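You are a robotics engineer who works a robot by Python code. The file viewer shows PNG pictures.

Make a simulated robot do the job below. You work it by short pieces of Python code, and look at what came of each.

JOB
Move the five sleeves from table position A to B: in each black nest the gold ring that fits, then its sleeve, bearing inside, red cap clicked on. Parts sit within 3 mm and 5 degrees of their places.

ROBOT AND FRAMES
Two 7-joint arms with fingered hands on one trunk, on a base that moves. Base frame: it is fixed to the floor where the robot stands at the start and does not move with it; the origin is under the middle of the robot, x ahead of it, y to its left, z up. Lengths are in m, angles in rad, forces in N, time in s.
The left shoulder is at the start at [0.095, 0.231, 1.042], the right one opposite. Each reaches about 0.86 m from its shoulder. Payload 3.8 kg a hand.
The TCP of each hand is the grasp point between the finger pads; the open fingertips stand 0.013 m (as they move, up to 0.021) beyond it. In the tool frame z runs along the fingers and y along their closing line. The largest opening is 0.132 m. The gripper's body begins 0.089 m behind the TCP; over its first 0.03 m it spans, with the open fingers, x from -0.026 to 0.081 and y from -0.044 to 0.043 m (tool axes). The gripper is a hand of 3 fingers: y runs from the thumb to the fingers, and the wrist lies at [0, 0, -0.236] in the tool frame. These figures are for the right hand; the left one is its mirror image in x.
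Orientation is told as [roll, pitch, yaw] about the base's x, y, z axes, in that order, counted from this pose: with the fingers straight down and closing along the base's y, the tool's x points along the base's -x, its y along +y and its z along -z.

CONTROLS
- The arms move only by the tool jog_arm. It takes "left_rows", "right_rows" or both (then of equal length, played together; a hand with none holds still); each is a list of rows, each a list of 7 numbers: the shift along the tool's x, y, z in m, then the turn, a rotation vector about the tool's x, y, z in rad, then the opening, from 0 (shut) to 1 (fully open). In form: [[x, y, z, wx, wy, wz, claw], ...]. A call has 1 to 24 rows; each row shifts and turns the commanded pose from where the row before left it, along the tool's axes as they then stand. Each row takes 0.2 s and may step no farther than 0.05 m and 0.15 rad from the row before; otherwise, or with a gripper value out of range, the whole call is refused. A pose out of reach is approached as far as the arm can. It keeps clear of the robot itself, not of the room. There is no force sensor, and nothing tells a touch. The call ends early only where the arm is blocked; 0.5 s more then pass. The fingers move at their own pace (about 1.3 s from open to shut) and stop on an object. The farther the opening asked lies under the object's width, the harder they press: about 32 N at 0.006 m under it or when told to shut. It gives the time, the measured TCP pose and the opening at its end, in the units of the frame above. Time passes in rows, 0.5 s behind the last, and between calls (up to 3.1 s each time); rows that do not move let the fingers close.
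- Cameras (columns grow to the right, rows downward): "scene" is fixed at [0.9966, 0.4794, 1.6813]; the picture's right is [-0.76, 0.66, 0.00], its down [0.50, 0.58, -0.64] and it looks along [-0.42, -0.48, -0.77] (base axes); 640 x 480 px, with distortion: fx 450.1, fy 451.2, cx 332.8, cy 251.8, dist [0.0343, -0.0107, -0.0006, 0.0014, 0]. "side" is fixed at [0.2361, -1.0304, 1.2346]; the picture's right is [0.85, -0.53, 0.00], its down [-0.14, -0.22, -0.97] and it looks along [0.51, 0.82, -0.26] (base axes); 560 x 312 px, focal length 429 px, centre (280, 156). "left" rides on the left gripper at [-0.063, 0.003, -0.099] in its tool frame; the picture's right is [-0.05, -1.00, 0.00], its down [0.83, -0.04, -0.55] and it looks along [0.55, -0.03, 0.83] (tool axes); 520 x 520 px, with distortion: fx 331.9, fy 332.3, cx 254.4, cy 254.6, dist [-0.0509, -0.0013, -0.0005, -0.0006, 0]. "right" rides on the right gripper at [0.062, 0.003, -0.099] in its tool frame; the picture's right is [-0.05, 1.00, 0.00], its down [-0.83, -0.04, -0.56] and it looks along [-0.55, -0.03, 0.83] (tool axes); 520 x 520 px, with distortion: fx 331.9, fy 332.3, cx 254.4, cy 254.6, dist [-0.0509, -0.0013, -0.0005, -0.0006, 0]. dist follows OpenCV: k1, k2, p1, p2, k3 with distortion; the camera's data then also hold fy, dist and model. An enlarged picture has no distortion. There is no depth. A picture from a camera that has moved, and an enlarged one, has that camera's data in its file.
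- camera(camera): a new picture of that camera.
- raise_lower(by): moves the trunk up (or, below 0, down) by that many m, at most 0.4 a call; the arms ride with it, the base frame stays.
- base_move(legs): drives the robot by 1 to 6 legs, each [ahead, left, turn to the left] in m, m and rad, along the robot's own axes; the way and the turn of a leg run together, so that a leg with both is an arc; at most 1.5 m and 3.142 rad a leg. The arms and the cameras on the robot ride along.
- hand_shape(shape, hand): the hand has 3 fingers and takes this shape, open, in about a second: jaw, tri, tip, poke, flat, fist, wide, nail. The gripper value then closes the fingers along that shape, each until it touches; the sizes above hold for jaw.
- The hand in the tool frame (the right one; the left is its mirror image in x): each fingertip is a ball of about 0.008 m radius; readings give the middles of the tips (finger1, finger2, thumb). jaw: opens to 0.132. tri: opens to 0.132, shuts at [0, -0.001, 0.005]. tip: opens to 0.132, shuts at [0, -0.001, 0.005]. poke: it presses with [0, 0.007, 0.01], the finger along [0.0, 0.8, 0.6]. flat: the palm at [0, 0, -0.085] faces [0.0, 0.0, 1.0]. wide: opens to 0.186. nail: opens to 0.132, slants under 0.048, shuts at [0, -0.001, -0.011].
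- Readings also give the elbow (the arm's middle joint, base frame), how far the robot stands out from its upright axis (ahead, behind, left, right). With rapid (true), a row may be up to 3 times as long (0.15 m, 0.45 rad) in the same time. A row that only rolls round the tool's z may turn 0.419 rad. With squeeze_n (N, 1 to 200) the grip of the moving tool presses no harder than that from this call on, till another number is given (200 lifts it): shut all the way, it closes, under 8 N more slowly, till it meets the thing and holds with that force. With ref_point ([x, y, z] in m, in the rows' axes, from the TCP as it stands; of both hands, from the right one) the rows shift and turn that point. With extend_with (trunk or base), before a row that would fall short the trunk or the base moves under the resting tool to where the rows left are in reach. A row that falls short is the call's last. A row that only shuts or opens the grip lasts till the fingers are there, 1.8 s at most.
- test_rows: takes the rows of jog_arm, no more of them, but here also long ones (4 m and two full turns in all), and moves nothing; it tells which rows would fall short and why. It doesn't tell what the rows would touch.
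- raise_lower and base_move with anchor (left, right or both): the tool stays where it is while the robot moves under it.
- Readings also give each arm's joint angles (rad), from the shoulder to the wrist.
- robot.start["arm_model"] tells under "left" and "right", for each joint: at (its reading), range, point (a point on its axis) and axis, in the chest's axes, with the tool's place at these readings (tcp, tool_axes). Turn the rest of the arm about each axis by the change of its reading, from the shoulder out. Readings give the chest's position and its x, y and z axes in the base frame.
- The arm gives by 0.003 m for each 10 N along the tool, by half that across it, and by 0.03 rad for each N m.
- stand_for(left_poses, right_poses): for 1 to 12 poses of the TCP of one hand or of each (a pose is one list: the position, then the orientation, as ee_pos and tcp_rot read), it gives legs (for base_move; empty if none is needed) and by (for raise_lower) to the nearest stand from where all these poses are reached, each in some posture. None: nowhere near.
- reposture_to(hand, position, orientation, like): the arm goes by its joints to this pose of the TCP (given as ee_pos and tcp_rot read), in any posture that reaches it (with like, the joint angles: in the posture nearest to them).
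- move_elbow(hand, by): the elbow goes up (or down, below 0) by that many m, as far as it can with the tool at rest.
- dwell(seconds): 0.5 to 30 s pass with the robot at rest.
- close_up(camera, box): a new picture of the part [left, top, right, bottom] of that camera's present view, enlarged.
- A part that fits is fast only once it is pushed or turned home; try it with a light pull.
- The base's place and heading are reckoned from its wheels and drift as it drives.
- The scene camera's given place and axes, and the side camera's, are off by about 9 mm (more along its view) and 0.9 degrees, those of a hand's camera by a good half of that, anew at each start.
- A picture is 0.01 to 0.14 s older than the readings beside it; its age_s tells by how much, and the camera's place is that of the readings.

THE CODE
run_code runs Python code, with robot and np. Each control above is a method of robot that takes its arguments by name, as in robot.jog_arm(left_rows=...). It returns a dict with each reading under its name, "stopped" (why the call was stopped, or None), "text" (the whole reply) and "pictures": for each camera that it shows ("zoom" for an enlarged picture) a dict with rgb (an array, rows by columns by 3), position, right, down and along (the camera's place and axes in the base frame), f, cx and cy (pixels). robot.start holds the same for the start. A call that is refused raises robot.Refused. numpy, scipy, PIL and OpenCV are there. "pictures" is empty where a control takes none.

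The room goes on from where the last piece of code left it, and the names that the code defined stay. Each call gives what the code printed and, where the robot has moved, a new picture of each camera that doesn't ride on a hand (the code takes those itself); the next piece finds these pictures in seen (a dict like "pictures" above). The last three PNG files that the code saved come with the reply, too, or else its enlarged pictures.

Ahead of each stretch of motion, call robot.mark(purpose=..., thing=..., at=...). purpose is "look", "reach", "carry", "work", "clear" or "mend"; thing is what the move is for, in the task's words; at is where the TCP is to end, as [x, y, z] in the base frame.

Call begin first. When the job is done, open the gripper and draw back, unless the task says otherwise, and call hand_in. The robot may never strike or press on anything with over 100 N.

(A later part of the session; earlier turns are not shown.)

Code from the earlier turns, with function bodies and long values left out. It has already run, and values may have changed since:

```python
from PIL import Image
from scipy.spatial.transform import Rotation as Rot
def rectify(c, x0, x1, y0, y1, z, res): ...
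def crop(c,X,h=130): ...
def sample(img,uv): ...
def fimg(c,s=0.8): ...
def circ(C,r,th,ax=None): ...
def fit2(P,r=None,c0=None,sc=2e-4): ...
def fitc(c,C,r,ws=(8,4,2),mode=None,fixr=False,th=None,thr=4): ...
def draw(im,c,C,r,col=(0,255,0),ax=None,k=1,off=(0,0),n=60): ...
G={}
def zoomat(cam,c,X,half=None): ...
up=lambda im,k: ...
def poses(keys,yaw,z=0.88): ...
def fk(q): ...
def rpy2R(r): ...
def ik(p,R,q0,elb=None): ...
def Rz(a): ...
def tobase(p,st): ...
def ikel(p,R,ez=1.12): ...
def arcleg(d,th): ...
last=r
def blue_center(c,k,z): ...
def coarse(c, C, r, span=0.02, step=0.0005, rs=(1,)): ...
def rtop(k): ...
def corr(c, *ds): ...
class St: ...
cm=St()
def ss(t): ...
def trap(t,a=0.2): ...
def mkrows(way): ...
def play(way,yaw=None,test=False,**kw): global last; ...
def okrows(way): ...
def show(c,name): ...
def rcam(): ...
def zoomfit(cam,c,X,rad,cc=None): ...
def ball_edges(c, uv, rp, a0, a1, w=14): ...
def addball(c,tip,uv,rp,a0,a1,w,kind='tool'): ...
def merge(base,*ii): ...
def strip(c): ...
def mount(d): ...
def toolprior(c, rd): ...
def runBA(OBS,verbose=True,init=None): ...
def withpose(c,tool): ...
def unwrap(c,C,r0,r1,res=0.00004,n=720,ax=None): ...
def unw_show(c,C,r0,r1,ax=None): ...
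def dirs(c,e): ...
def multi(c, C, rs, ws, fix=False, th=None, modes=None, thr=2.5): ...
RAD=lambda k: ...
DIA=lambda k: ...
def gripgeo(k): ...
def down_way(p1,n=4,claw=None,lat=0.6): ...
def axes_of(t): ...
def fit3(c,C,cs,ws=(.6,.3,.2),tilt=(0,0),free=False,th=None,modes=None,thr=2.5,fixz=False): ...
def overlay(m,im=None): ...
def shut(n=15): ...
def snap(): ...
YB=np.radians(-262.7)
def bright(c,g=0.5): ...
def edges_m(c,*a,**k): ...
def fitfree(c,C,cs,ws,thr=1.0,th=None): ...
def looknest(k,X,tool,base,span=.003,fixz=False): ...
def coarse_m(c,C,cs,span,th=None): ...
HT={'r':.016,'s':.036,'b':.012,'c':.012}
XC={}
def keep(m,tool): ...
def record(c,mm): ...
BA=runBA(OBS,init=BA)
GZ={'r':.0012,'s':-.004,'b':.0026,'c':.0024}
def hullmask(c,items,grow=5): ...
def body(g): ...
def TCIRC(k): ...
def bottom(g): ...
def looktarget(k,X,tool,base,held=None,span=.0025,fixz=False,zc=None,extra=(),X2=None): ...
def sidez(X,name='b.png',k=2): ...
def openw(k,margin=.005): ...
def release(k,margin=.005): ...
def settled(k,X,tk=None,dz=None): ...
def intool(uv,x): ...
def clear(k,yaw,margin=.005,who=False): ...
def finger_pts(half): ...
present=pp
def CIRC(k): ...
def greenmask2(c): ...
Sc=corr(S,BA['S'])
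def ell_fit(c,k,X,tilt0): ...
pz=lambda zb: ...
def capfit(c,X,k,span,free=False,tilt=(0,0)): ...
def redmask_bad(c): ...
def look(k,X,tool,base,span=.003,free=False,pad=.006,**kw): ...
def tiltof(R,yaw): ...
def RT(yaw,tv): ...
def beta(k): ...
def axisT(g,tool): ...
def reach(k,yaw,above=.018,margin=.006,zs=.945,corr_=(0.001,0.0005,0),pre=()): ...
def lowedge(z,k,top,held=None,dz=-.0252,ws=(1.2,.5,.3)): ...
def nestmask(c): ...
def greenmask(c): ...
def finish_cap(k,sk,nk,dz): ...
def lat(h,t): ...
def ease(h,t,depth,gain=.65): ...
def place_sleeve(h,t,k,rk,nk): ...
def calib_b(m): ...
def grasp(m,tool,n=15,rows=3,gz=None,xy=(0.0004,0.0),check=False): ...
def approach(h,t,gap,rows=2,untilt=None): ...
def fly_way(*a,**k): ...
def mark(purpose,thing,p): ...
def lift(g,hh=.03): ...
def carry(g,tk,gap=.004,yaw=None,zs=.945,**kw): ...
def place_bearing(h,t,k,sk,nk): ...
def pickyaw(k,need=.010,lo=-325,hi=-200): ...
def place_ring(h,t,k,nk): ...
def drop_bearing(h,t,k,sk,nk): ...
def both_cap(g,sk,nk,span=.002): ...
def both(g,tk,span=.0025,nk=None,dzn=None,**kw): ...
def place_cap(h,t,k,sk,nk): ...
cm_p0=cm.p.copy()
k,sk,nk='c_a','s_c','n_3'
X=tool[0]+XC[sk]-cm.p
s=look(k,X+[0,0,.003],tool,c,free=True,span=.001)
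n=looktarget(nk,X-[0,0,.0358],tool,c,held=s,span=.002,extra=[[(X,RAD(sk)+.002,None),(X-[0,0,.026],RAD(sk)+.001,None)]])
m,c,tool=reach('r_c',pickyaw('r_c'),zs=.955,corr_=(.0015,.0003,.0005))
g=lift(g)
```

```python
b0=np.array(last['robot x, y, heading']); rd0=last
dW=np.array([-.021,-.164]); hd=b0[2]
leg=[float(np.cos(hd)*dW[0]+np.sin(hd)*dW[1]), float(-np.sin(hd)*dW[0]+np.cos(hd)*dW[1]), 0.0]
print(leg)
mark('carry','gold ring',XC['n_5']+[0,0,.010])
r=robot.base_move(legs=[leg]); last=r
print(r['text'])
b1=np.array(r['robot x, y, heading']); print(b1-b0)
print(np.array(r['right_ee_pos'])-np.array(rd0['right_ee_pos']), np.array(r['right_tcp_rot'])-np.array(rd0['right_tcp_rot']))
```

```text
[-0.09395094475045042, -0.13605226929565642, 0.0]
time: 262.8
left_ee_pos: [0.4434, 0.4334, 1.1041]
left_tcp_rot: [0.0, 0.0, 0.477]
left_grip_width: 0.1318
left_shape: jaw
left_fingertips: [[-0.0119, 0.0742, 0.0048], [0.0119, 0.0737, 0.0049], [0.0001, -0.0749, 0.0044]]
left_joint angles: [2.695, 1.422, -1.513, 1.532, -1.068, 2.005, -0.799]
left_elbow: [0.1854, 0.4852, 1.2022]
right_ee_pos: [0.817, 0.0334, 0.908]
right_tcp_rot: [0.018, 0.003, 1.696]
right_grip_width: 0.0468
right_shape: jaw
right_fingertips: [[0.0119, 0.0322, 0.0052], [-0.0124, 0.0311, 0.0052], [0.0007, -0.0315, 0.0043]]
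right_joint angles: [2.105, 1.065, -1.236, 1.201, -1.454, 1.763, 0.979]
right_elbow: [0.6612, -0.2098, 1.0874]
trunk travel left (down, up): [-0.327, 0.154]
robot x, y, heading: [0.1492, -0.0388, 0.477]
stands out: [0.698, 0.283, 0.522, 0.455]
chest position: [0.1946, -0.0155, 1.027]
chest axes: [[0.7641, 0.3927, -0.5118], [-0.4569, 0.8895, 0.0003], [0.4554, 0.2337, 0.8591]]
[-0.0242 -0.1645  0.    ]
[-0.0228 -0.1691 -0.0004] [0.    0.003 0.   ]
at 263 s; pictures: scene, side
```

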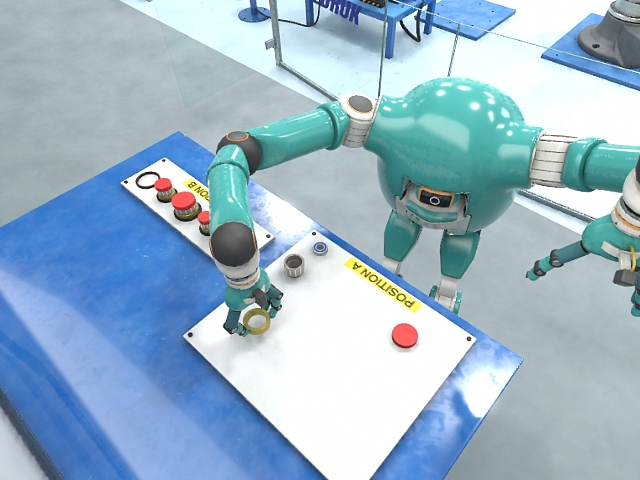

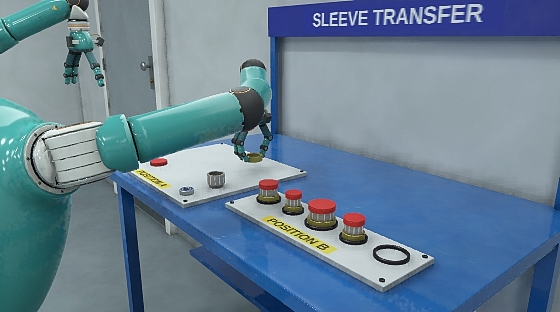

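```python
c_before=g.get('z') if isinstance(g,dict) else None
print(g.keys())
c,tool=snap(); print(tool[0], Rot.from_matrix(tool[1]@cm.R.T).as_rotvec())
q=axisT(look('r_c',tool[0]+tool[1]@g['T'],tool,c,free=True,span=.0015),tool)
print('slip',(q['T']-g['T'])*1000, 'world move',(q['C']-g['C'])*1000)
Image.fromarray(np.hstack([c['rgb'],overlay(q)])).save('a.png')
print(Sc.keys() if isinstance(Sc,dict) else type(Sc))
```

```text
dict_keys(['C', 'tilt', 'res', 'inl', 'E', 'c', 'cs', 'T', 'k', 'aT'])
[0.8165 0.0335 0.9075] [-0.0013 -0.001  -0.0034]
r_c world [816.15  31.97 907.86] tool [ 1.44  0.58 -0.36] tilt deg [0.44 0.04] res 0.019 inl 171
slip [ 0.0018 -0.0061 -0.0045] world move [ -22.6466 -168.9172   -0.2749]
dict_keys(['position', 'right', 'down', 'along', 'f', 'cx', 'cy', 'fy', 'dist', 'model', 'age_s', 'rgb'])
at 263 s; pictures: a.png
```

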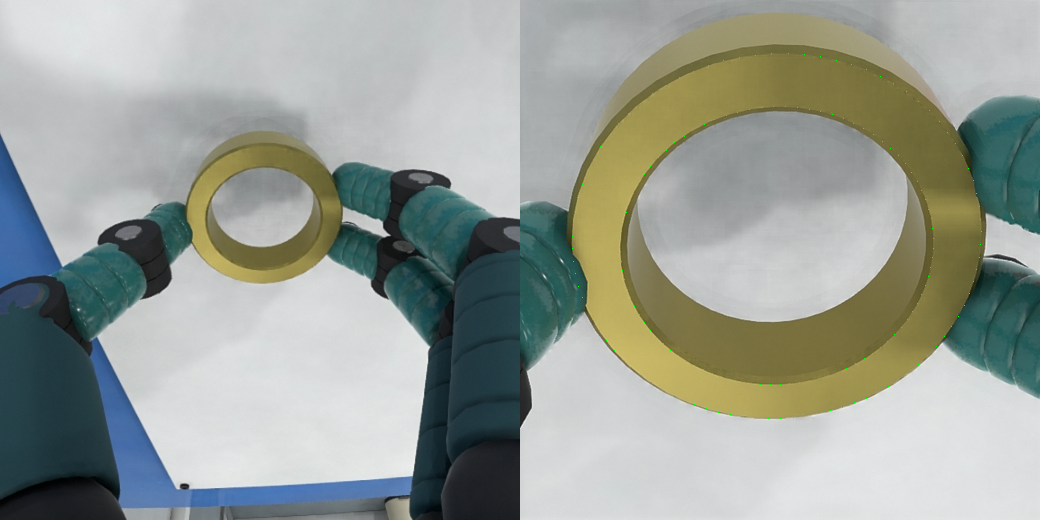

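```python
z=zoomat('scene',Sc,q['C']); zc=corr(z,BA['S']) if 'S' in BA else None
print(BA.keys())
zc['bad']=greenmask(zc)
cs=CIRC('r_c'); X=np.r_[q['C'][:2],0.9075]
C=coarse(zc,X,[r for r,_ in cs],span=.008,step=.0004); print(C)
mm=fit3(zc,np.r_[C[:2],.9075],cs,fixz=True); print(mm['C'],mm['res'],mm['inl'])
Image.fromarray(overlay(mm)).save('a.png')
```

```text
dict_keys(['S', 'D', 'L0', 'M', 'R0', 'R1', 'R2', 'R4', 'base0', 'rb', 'zb', 'zs', 'zc', 'zr', 'zn', 'b_a', 'b_b', 'b_c', 'b_d', 'b_e', 's_a', 's_b', 's_c', 's_d', 's_e', 'c_a', 'c_b', 'c_c', 'c_d', 'c_e', 'r_a', 'r_b', 'r_c', 'r_d', 'r_e', 'n_1', 'n_2', 'n_3', 'n_4', 'n_5', 'tool'])
[0.8162 0.0344 0.9075]
[0.8165 0.0342 0.9075] 0.10854712162649931 47
at 263 s; pictures: a.png
```

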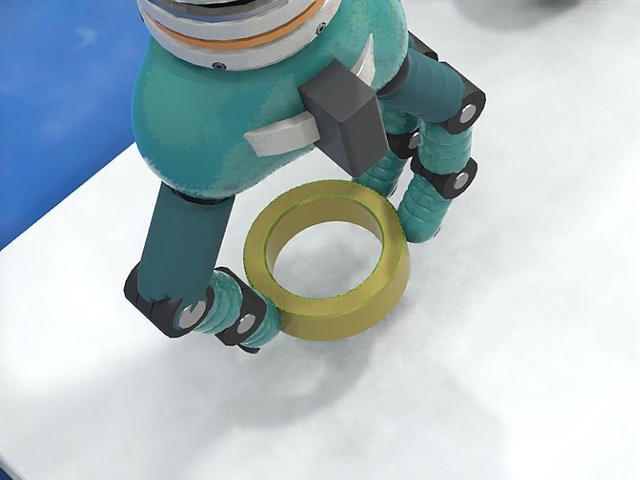

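```python
cm.p=cm.p+np.array([-.0205,-.1661,0])
g=q
def clearance(way,k,g=None):
    # lowest gap between held part / fingertips and the tops of finished stacks
    out=[]
    P=np.array([cm.p]+[w[0] for w in way]); t=np.linspace(0,len(P)-1,200); Pi=np.c_[[np.interp(t,np.arange(len(P)),P[:,i]) for i in range(3)]].T
    for nk in ['n_1','n_2','n_3','n_4']:
        d=np.linalg.norm(Pi[:,:2]-XC[nk][:2],axis=1); near=d<.028+RAD(k)+.008
        out.append((nk,round(float((Pi[near,2]-max(.014,HT[k[0]]+.003)-.907).min()),4) if near.any() else None))
    return out
a=g['aT']; tv=np.cross(a,[0,0,-1.]); R1=RT(YB,tv); p1=XC['n_5']+[0,0,.005]-R1@(g['T']-a*HT['r'])
way=fly_way(p1,YB,zs=.952,tv=tv,h0=.7,nu=2.5); print(len(way),clearance(way,'r_c')); print(play(way,test=True))
if all(v is None or v>.012 for _,v in clearance(way,'r_c')):
    if carry(g,'n_5',gap=.005,zs=.952,h0=.7,nu=2.5):
        h,t,c,tool=both(g,'n_5',span=.005)
```

```text
19 [('n_1', None), ('n_2', 0.026), ('n_3', 0.026), ('n_4', 0.0256)]
every row is in reach
right fingertips at the last pose, as now bent (base frame): [[0.751, -0.558, 0.885], [0.749, -0.534, 0.884], [0.812, -0.538, 0.884]]
t 267.1 stop None cmd [ 0.785  -0.5412  0.8881] read-cmd mm [-2.2 -2.   0.7] mrad [-2.9  0.9 -2.3] w 0.0468 elbow z 1.1245 q [1.761, 2.086, -1.492, 1.07, -1.192, 1.555, -0.251]
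  tips [[0.0119, 0.0322, 0.0052], [-0.0124, 0.0311, 0.0052], [0.0007, -0.0315, 0.0043]] chest [0.1946, -0.0156, 1.027]
r_c world [ 782.48 -544.39  888.93] tool [ 1.63  0.44 -0.31] tilt deg [-0.07 -0.05] res 0.023 inl 175
n_5 world [ 782.69 -546.74  867.62] res 0.030 inl 327 alt [73]
  target - bottom mm [ 0.19 -2.33 -5.31]
at 267 s; pictures: scene, side, a.png
```

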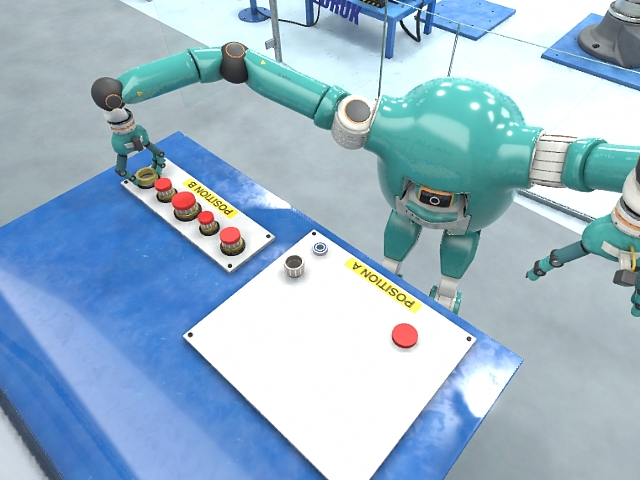

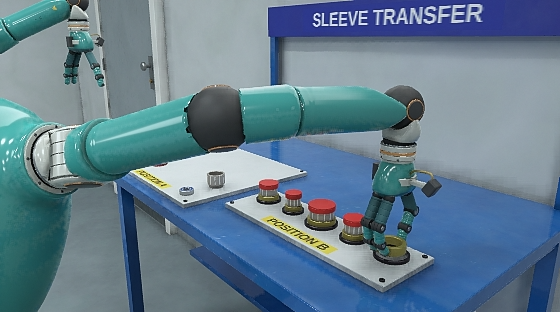

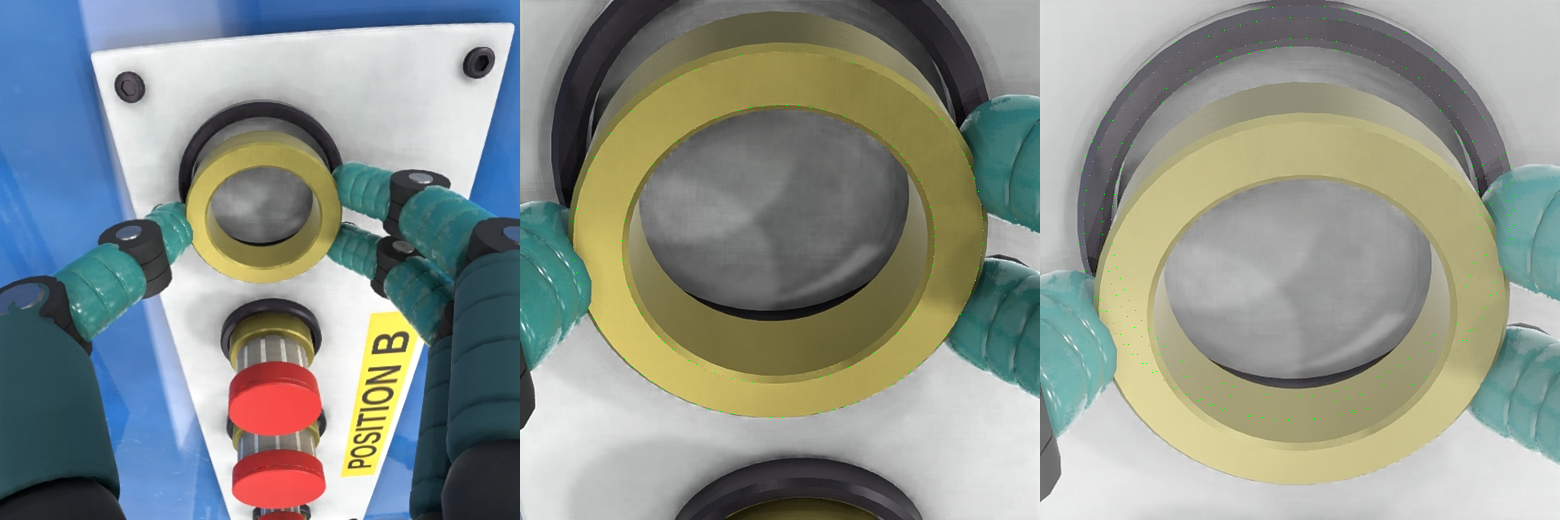

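```python
h,t,ok=place_ring(h,t,'r_c','n_5'); print(ok); sidez(XC['n_5']+[0,0,.01])
```

```text
t 267.7 stop None cmd [ 0.7852 -0.5433  0.8839] read-cmd mm [-3.4 -1.7  1.2] mrad [-0.7 -0.9 -2.3] w 0.0467 elbow z 1.1245 q [1.754, 2.086, -1.504, 1.07, -1.18, 1.539, -0.257]
  tips [[0.0119, 0.0322, 0.0052], [-0.0124, 0.0311, 0.0052], [0.0007, -0.0315, 0.0043]] chest [0.1946, -0.0156, 1.027]
r_c world [ 781.9  -546.05  884.95] tool [ 1.63  0.38 -0.31] tilt deg [-0.04  0.08] res 0.008 inl 172
n_5 world [ 782.37 -546.78  867.95] res 0.030 inl 294 alt [109]
  target - bottom mm [ 0.49 -0.72 -1.  ]
t 268.1 stop None cmd [ 0.7856 -0.5439  0.8839] read-cmd mm [-3.8 -1.3  0.8] mrad [-2.7 -1.1 -2.3] w 0.0467 elbow z 1.1245 q [1.754, 2.086, -1.506, 1.07, -1.18, 1.538, -0.257]
  tips [[0.0119, 0.0322, 0.0052], [-0.0124, 0.0311, 0.0052], [0.0007, -0.0315, 0.0043]] chest [0.1946, -0.0156, 1.027]
r_c world [ 781.87 -546.3   884.52] tool [ 1.63  0.37 -0.31] tilt deg [-0.09  0.07] res 0.009 inl 173
n_5 world [ 782.38 -546.81  867.92] res 0.030 inl 284 alt [102]
  target - bottom mm [ 0.52 -0.49 -0.61]
NOT CENTRED
False
at 268 s; pictures: scene, side, a.png, b.png
```

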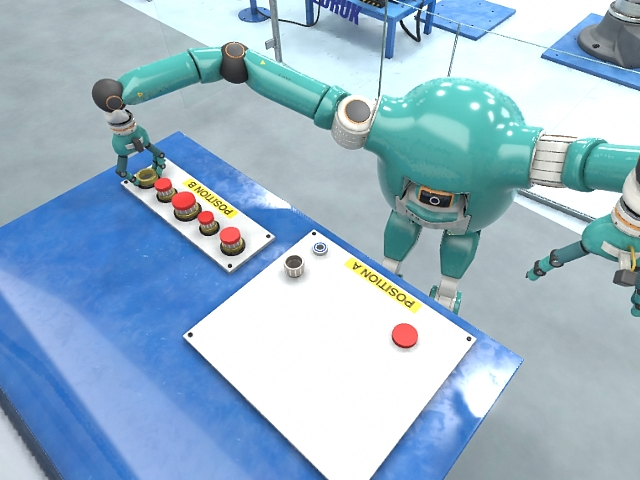

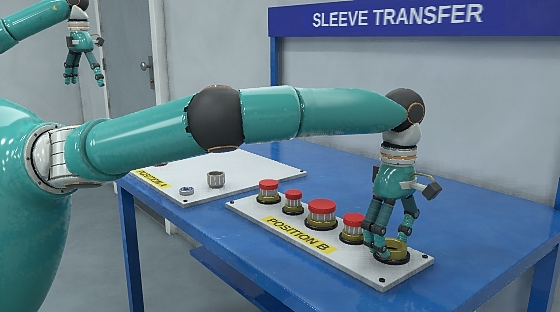

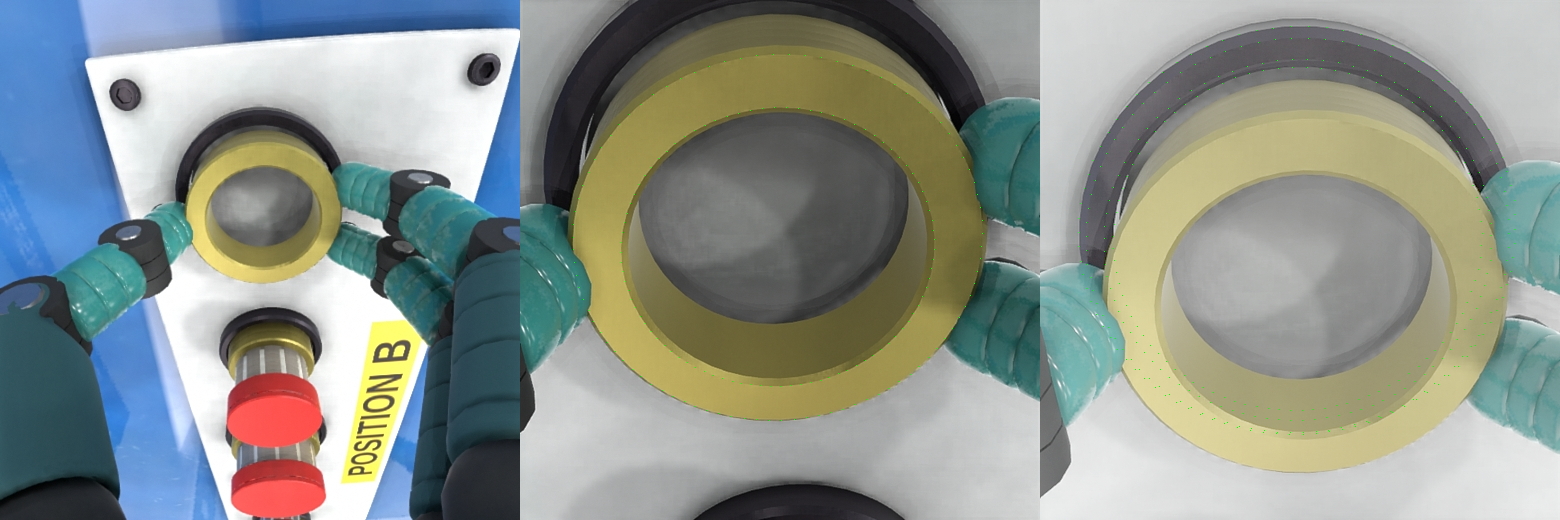

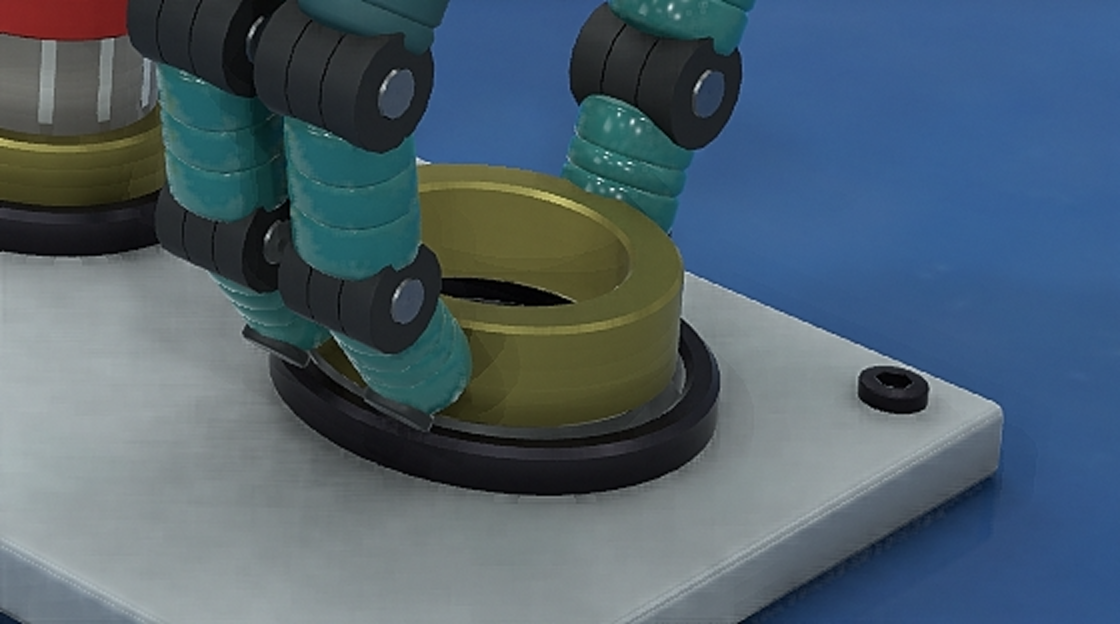

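```python
h,t,ok=place_ring(h,t,'r_c','n_5'); print(ok); z=sidez(XC['n_5']+[0,0,.01])
```

```text
t 268.6 stop None cmd [ 0.786  -0.5443  0.8839] read-cmd mm [-4.  -1.6  1. ] mrad [-2.7 -1.1 -2.3] w 0.0467 elbow z 1.1221 q [1.754, 2.084, -1.506, 1.061, -1.18, 1.541, -0.264]
  tips [[0.0119, 0.0322, 0.0052], [-0.0124, 0.0311, 0.0052], [0.0007, -0.0315, 0.0043]] chest [0.1946, -0.0156, 1.027]
r_c world [ 781.59 -547.52  884.87] tool [ 1.63  0.37 -0.3 ] tilt deg [0.03 0.06] res 0.020 inl 173
n_5 world [ 781.95 -546.55  867.78] res 0.026 inl 208 alt [110]
  target - bottom mm [ 0.38  0.95 -1.09]
NOT CENTRED
False
at 269 s; pictures: scene, side, a.png, b.png
```

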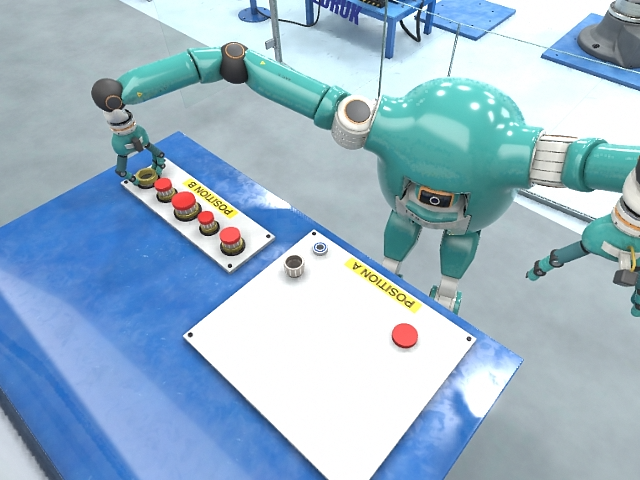

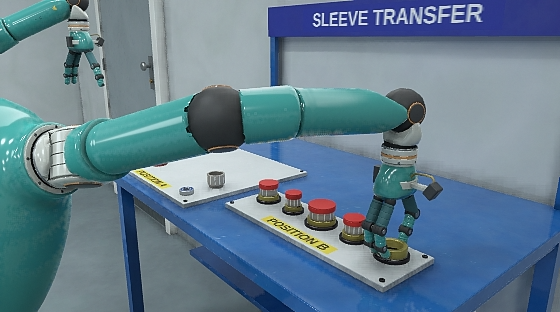

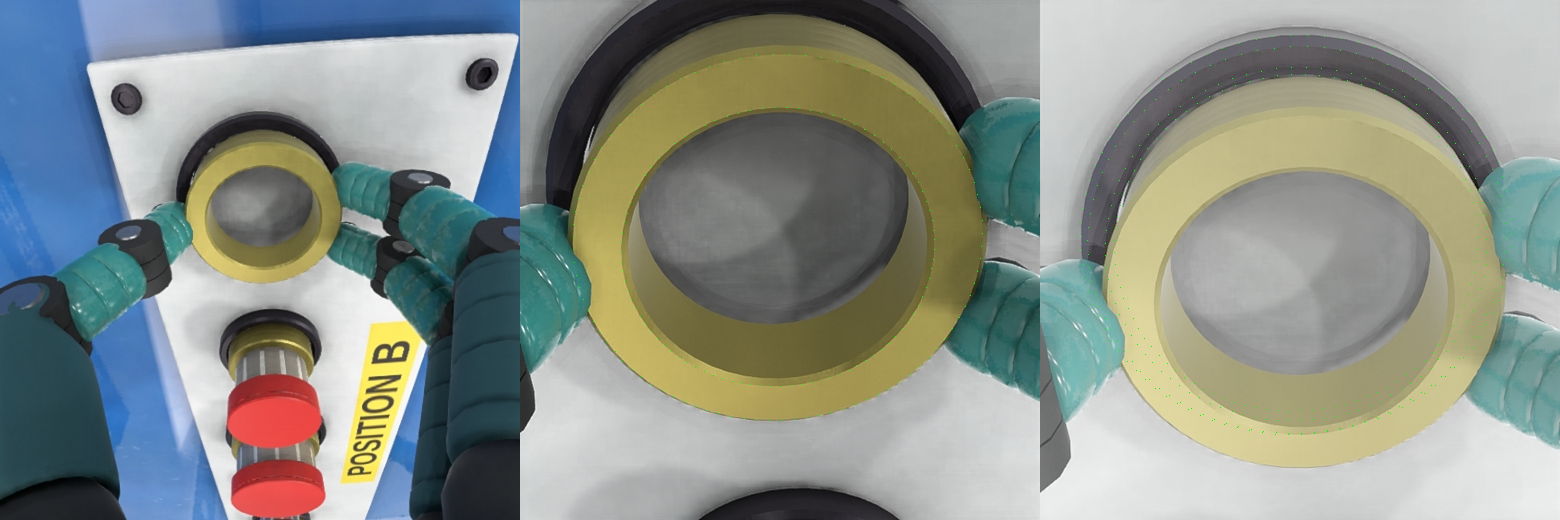

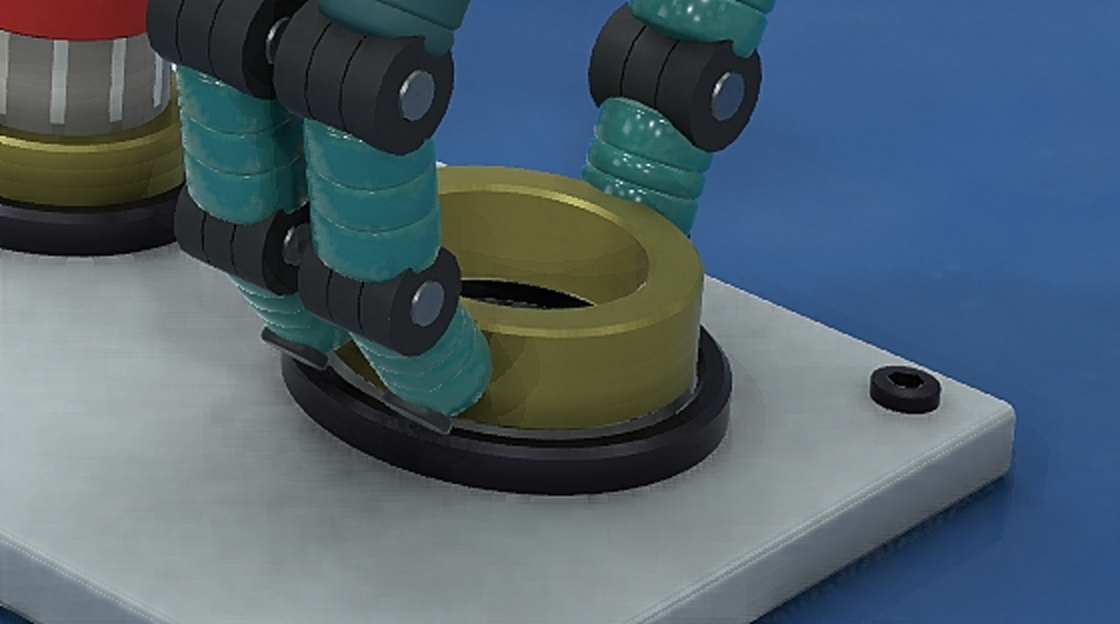

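```python
print(TCIRC('n_5'),RAD('r_c'),[ (TCIRC(n)[0],RAD(r_)) for n,r_ in [('n_1','r_d'),('n_2','r_b'),('n_3','r_a'),('n_4','r_e')]])
d=t['C']-bottom(h)
play([(cm.p+np.r_[d[:2]*.7,-.0005],cm.R,cm.claw)]); h,t,c,tool=both(h,'n_5',span=.001)
```

```text
[(0.02765, -0.0012), (0.02884, 0), (0.03146, 0), (0.03265, -0.0012)] 0.0271 [((0.025150000000000002, -0.0012), 0.0246), ((0.02015, -0.0012), 0.0196), ((0.030150000000000003, -0.0012), 0.0296), ((0.02265, -0.0012), 0.022099999999999998)]
t 269.0 stop None cmd [ 0.7863 -0.5436  0.8834] read-cmd mm [-3.9 -0.5  1.1] mrad [-2.7 -1.1 -2.3] w 0.0467 elbow z 1.1224 q [1.752, 2.086, -1.506, 1.07, -1.18, 1.538, -0.257]
  tips [[0.0119, 0.0322, 0.0052], [-0.0124, 0.0311, 0.0052], [0.0007, -0.0315, 0.0043]] chest [0.1946, -0.0156, 1.027]
r_c world [ 782.55 -546.13  884.05] tool [ 1.63  0.37 -0.3 ] tilt deg [0.02 0.01] res 0.021 inl 171
n_5 world [ 782.84 -546.69  867.6 ] res 0.029 inl 281 alt [100]
  target - bottom mm [ 0.3  -0.57 -0.45]
at 269 s; pictures: scene, side, a.png
```

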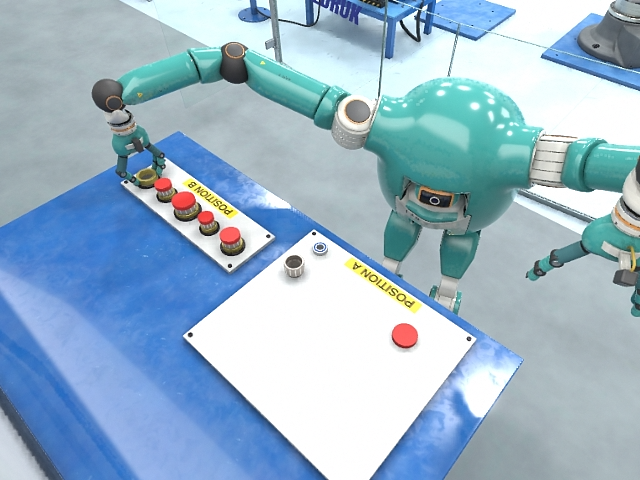

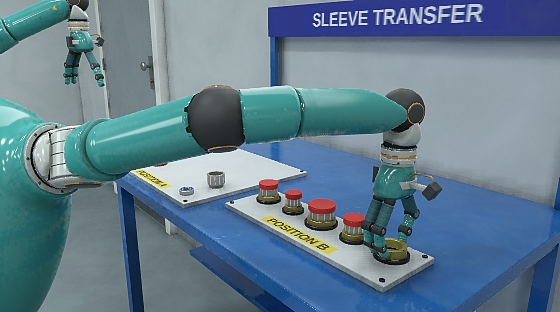

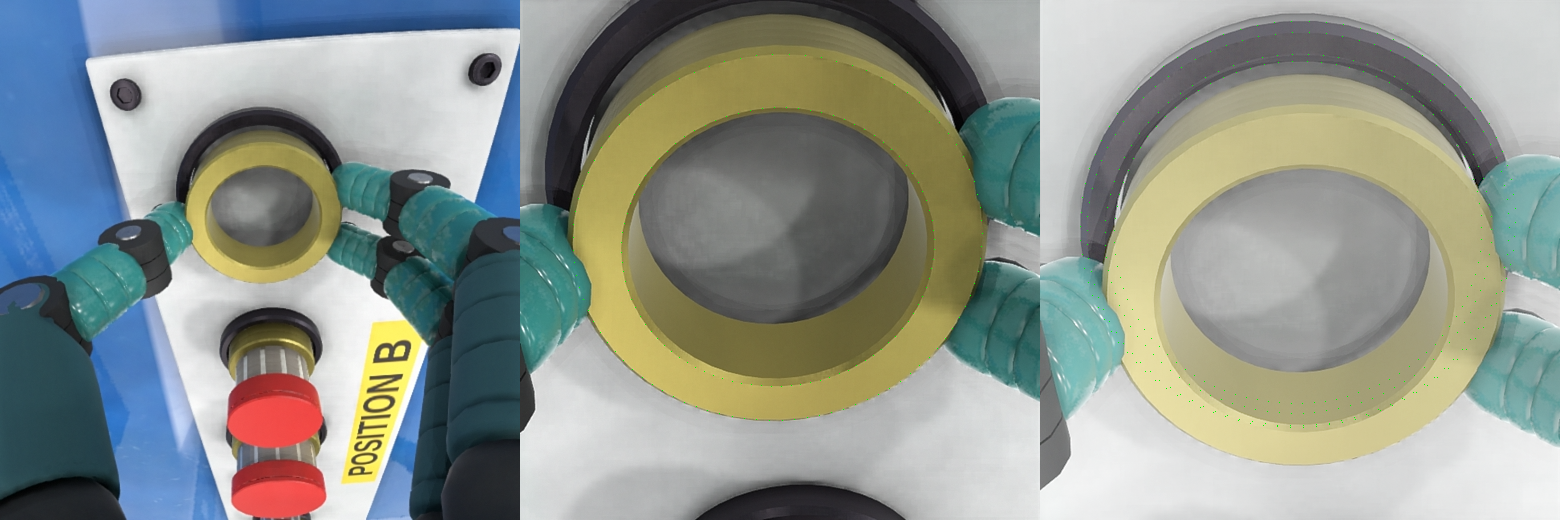

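```python
T0=h['T'].copy(); p=cm.p.copy()
play([(p+[.00025,-.0002,-.0003],cm.R,cm.claw),(p+[.0003,-.0002,-.0017],cm.R,cm.claw)]); h,t,c,tool=both(h,'n_5',span=.001); print('slip',(h['T']-T0)*1000); z=sidez(XC['n_5']+[0,0,.01])
```

```text
t 269.7 stop None cmd [ 0.7866 -0.5438  0.8817] read-cmd mm [-4.1 -1.2  0.3] mrad [-2.7 -1.1 -2.3] w 0.0467 elbow z 1.1224 q [1.751, 2.086, -1.51, 1.07, -1.176, 1.532, -0.258]
  tips [[0.0119, 0.0322, 0.0052], [-0.0124, 0.0311, 0.0052], [0.0007, -0.0315, 0.0043]] chest [0.1946, -0.0156, 1.027]
r_c world [ 782.16 -546.78  882.66] tool [ 1.63  0.37 -0.3 ] tilt deg [-0.05 -0.05] res 0.022 inl 171
n_5 world [ 782.48 -547.03  867.62] res 0.030 inl 300 alt [100]
  target - bottom mm [ 0.3  -0.24  0.96]
slip [ 0.     -0.0007 -0.0007]
at 270 s; pictures: scene, side, a.png, b.png
```

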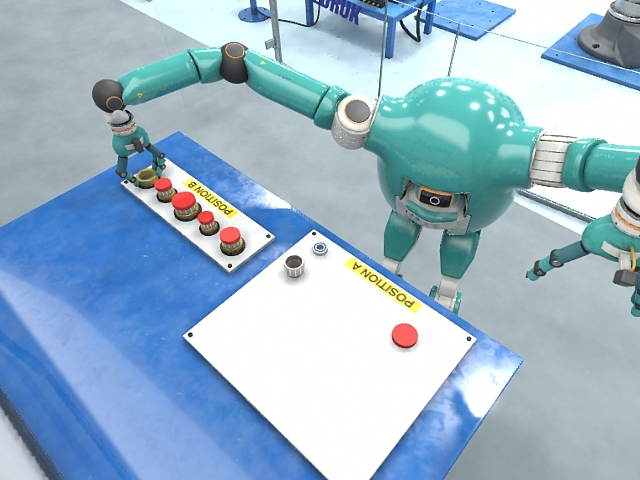

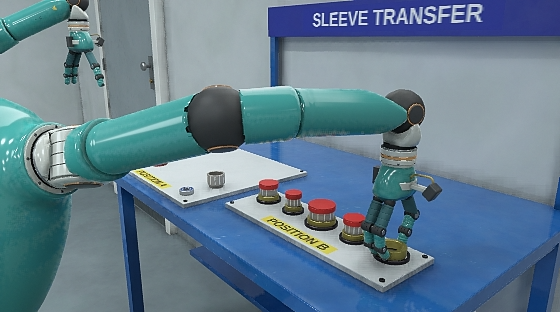

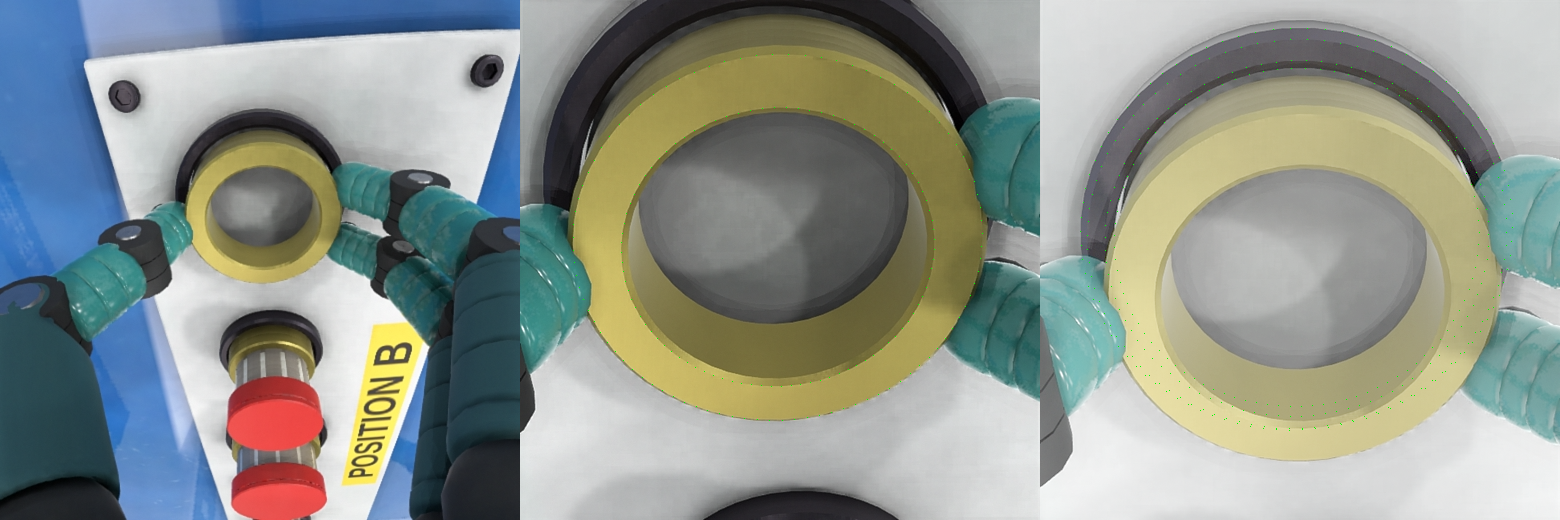

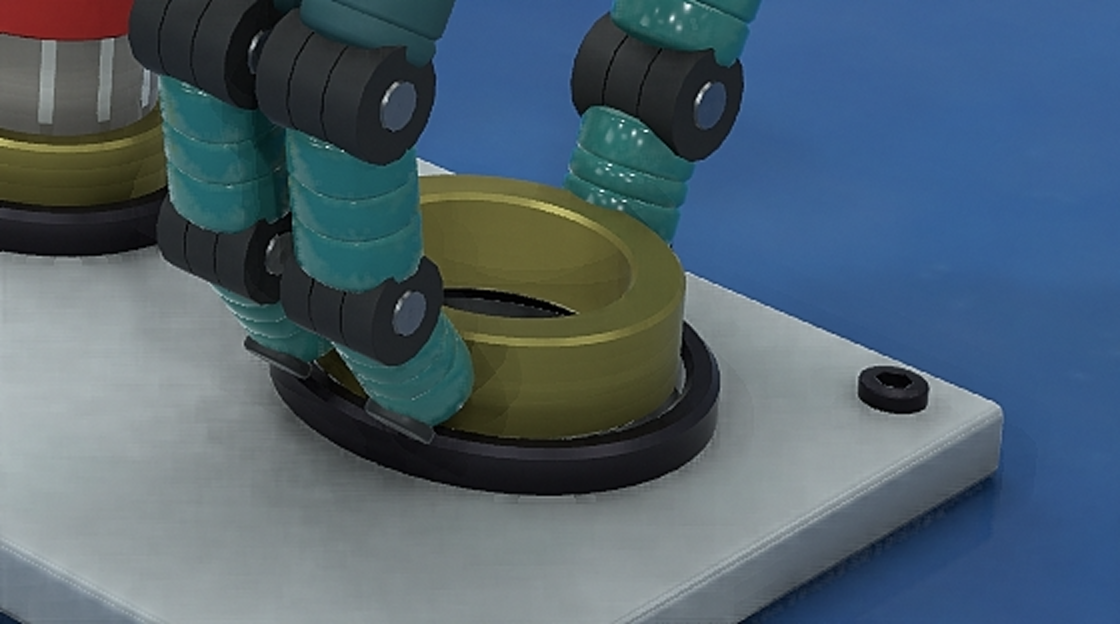

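```python
release('r_c'); s,c,tool=settled('r_c',t['C']+[0,0,.0098],'n_5',.0098); z=sidez(XC['n_5']+[0,0,.01]); print(XC['r_c'],XC['n_5'])
```

```text
t 270.9 stop None cmd [ 0.7866 -0.5438  0.8817] read-cmd mm [-4.  -1.2  0.3] mrad [-2.7 -1.1 -2.3] w 0.0611 elbow z 1.1224 q [1.751, 2.084, -1.51, 1.07, -1.176, 1.532, -0.258]
  tips [[0.0116, 0.0386, 0.005], [-0.0117, 0.0382, 0.004], [0.0005, -0.0393, 0.0035]] chest [0.1945, -0.0155, 1.027]
r_c world [ 782.57 -547.16  877.34] tool [ 2.02 -0.03  5.03] tilt deg [ 0.02 -0.08] res 0.010 inl 181
n_5 world [ 782.5  -547.05  867.67] res 0.030 inl 297 alt [74]
  part top - target top mm [ 0.07 -0.11  9.67]
[ 0.7868 -0.5459  0.8767] [ 0.7867 -0.5458  0.867 ]
at 271 s; pictures: scene, side, a.png, b.png
```

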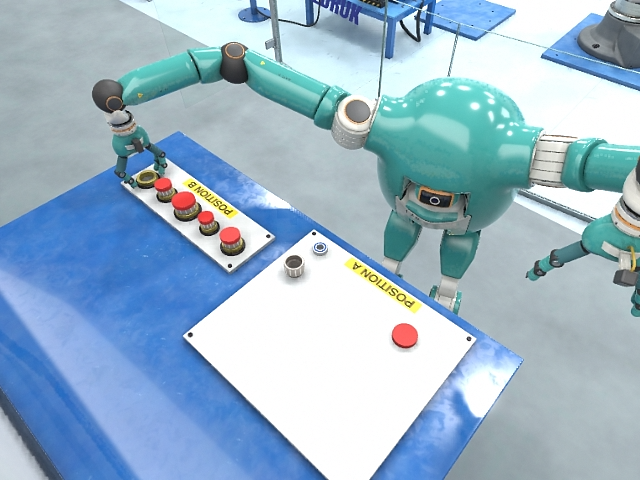

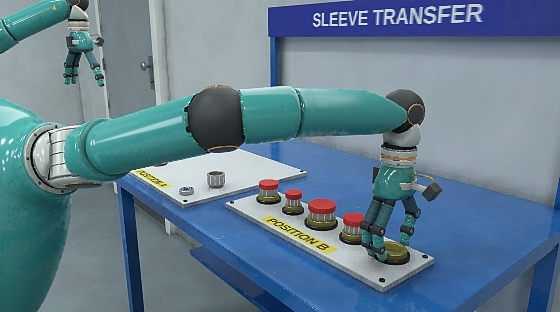

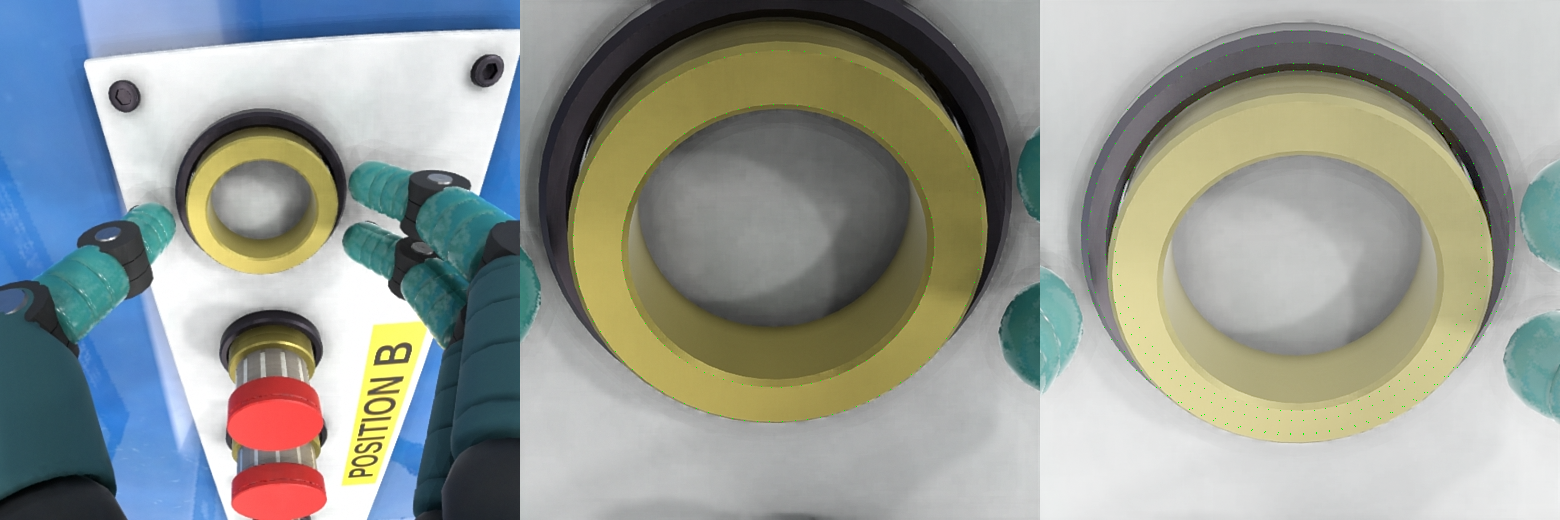

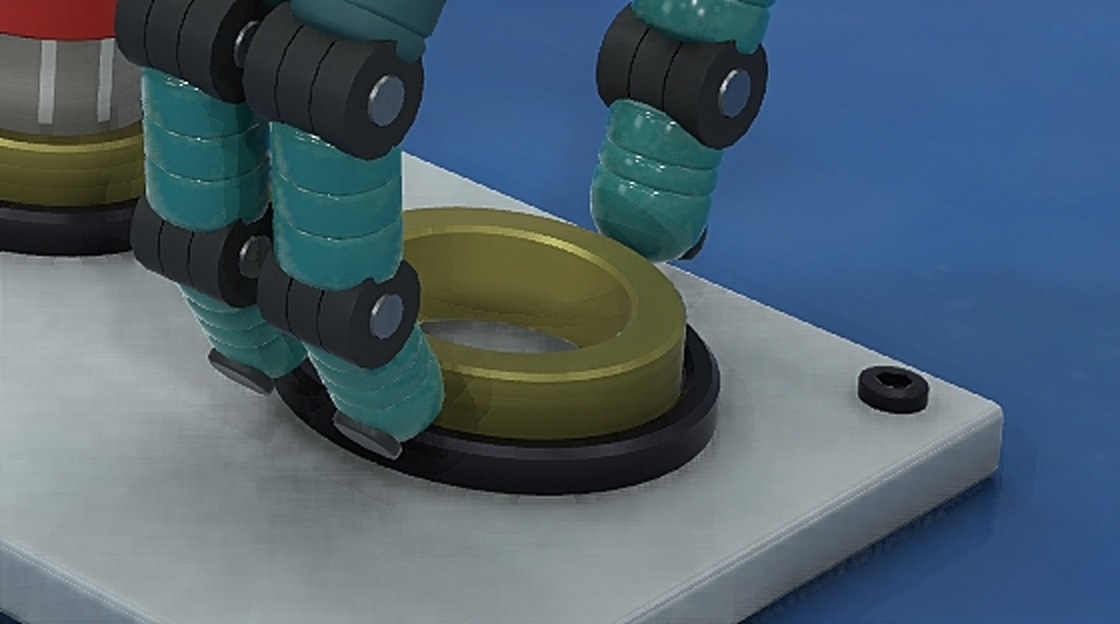

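```python
for k in ['s_a','b_a','c_d']: G[k]['C']=G[k]['C']+np.array([-.0007,-.0025,0])
print(DIA('s_a'),DIA('b_a'),DIA('c_d'),CIRC('r_c'),CIRC('s_a'),GZ)
m,c,tool=reach('s_a',pickyaw('s_a'),above=.02,zs=.955,corr_=(.0025,.0015,0))
```

```text
0.0462 0.036000000000000004 0.0524 [(0.020159999999999997, 0), (0.02629, 0)] [(0.01915, 0), (0.0223, 0)] {'r': 0.0006, 's': -0.004, 'b': 0.0032, 'c': 0.0026}
yaw -265 (np.float64(0.02198768482676087), 'b_a')
t 274.9 stop None cmd [ 0.6689 -0.0409  0.9134] read-cmd mm [-3.3  0.4 -1.4] mrad [-5.7 -2.9 -3.2] w 0.0563 elbow z 1.0992 q [2.0, 1.44, -1.1, 2.007, -1.279, 1.724, 1.424]
  tips [[0.012, 0.0362, 0.0041], [-0.0118, 0.036, 0.0051], [-0.0002, -0.0366, 0.0038]] chest [0.1936, -0.0168, 1.0285]
s_a world [667.1  -42.05 897.94] tool [ 1.1  -2.08 14.22] tilt deg [0. 0.] res 0.025 inl 195
  map err [0.65 0.34 0.53] cmd-frame err [4.43 0.55 1.75]
at 275 s; pictures: scene, side, a.png
```

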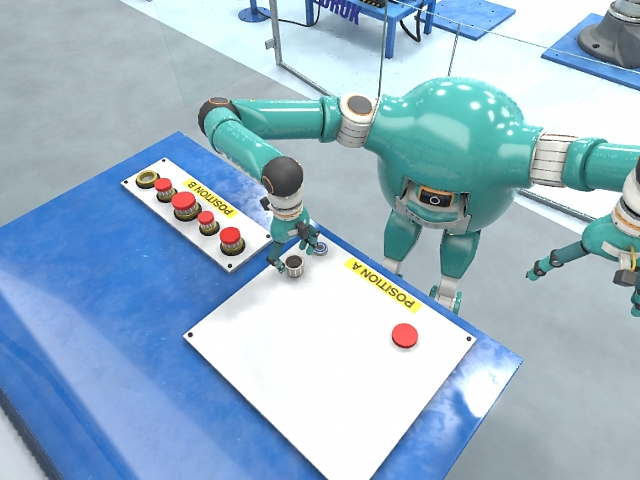

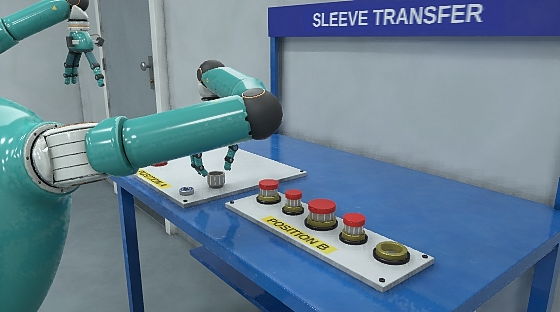

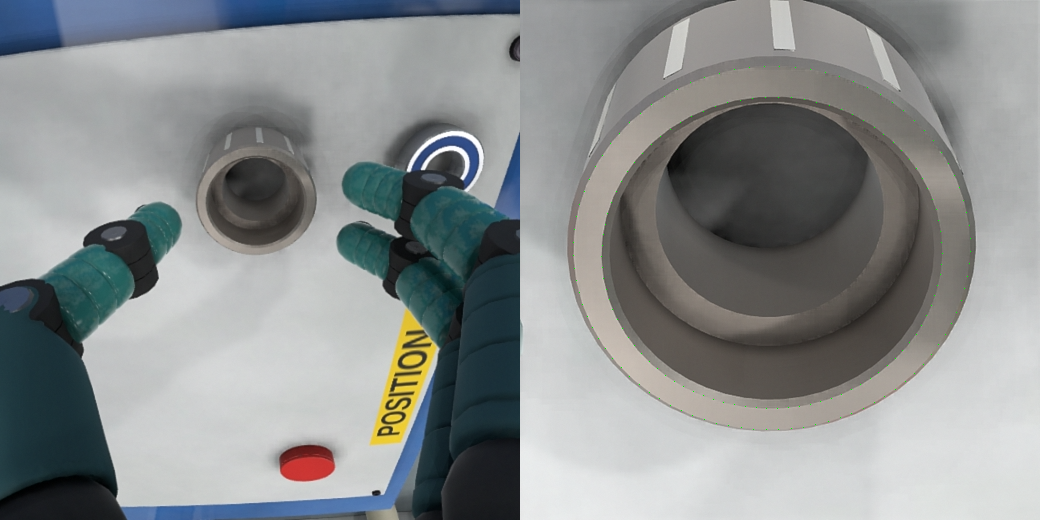

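```python
g=grasp(m,tool,n=20,xy=(.0004,.0002))
print(g['inl'],g['T'],np.degrees(g['tilt']))
if g['inl']>130 and np.linalg.norm(g['tilt'])<.03:
    a=g['aT']; tv=np.cross(a,[0,0,-1.]); R1=RT(YB,tv); p1=XC['r_c']+[0,0,.0045]-R1@(g['T']-a*HT['s'])
    way=fly_way(p1,YB,zs=.968,tv=tv); print(len(way),clearance(way,'s_a'))
    if all(v is None or v>.008 for _,v in clearance(way,'s_a')) and carry(g,'r_c',gap=.0045,zs=.968):
        h,t,c,tool=both(g,'r_c',nk='n_5',dzn=.0098)
```

```text
t 277.2 stop None cmd [ 0.6709 -0.0414  0.8952] read-cmd mm [-2.6 -0.3 -0.1] mrad [-5.7 -2.9 -3.2] w 0.0386 elbow z 1.0949 q [1.99, 1.449, -1.141, 2.018, -1.304, 1.679, 1.412]
  tips [[0.0126, 0.0281, 0.0055], [-0.0118, 0.0277, 0.0051], [-0.0005, -0.0262, 0.004]] chest [0.1936, -0.0168, 1.0283]
s_a world [666.83 -42.03 898.02] tool [ 0.01  1.48 -3.05] tilt deg [ 0.52 -0.63] res 0.026 inl 179
179 [ 0.      0.0015 -0.003 ] [ 0.5199 -0.6305]
18 [('n_1', 0.022), ('n_2', 0.022), ('n_3', 0.022), ('n_4', 0.0217)]
t 281.2 stop None cmd [ 0.7882 -0.5457  0.9141] read-cmd mm [-4.5 -0.7  0.2] mrad [-0.1 -2.2 -1.4] w 0.0385 elbow z 1.1247 q [1.759, 2.059, -1.4, 0.986, -1.246, 1.656, -0.279]
  tips [[0.0124, 0.0268, 0.0056], [-0.0117, 0.0268, 0.0048], [-0.0005, -0.0262, 0.004]] chest [0.1949, -0.0174, 1.0272]
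s_a world [ 782.57 -547.03  917.36] tool [-0.07  1.29 -3.02] tilt deg [ 0.09 -0.04] res 0.028 inl 194
n_5 world [ 781.76 -546.66  867.84] res 0.030 inl 306 alt [101]
r_c world [ 781.86 -546.78  877.71] res 0.025 inl 174 alt [96]
  target - nest [ 0.1  -0.12  9.86]
  target - bottom mm [-0.74  0.2  -3.65]
at 281 s; pictures: scene, side, a.png
```

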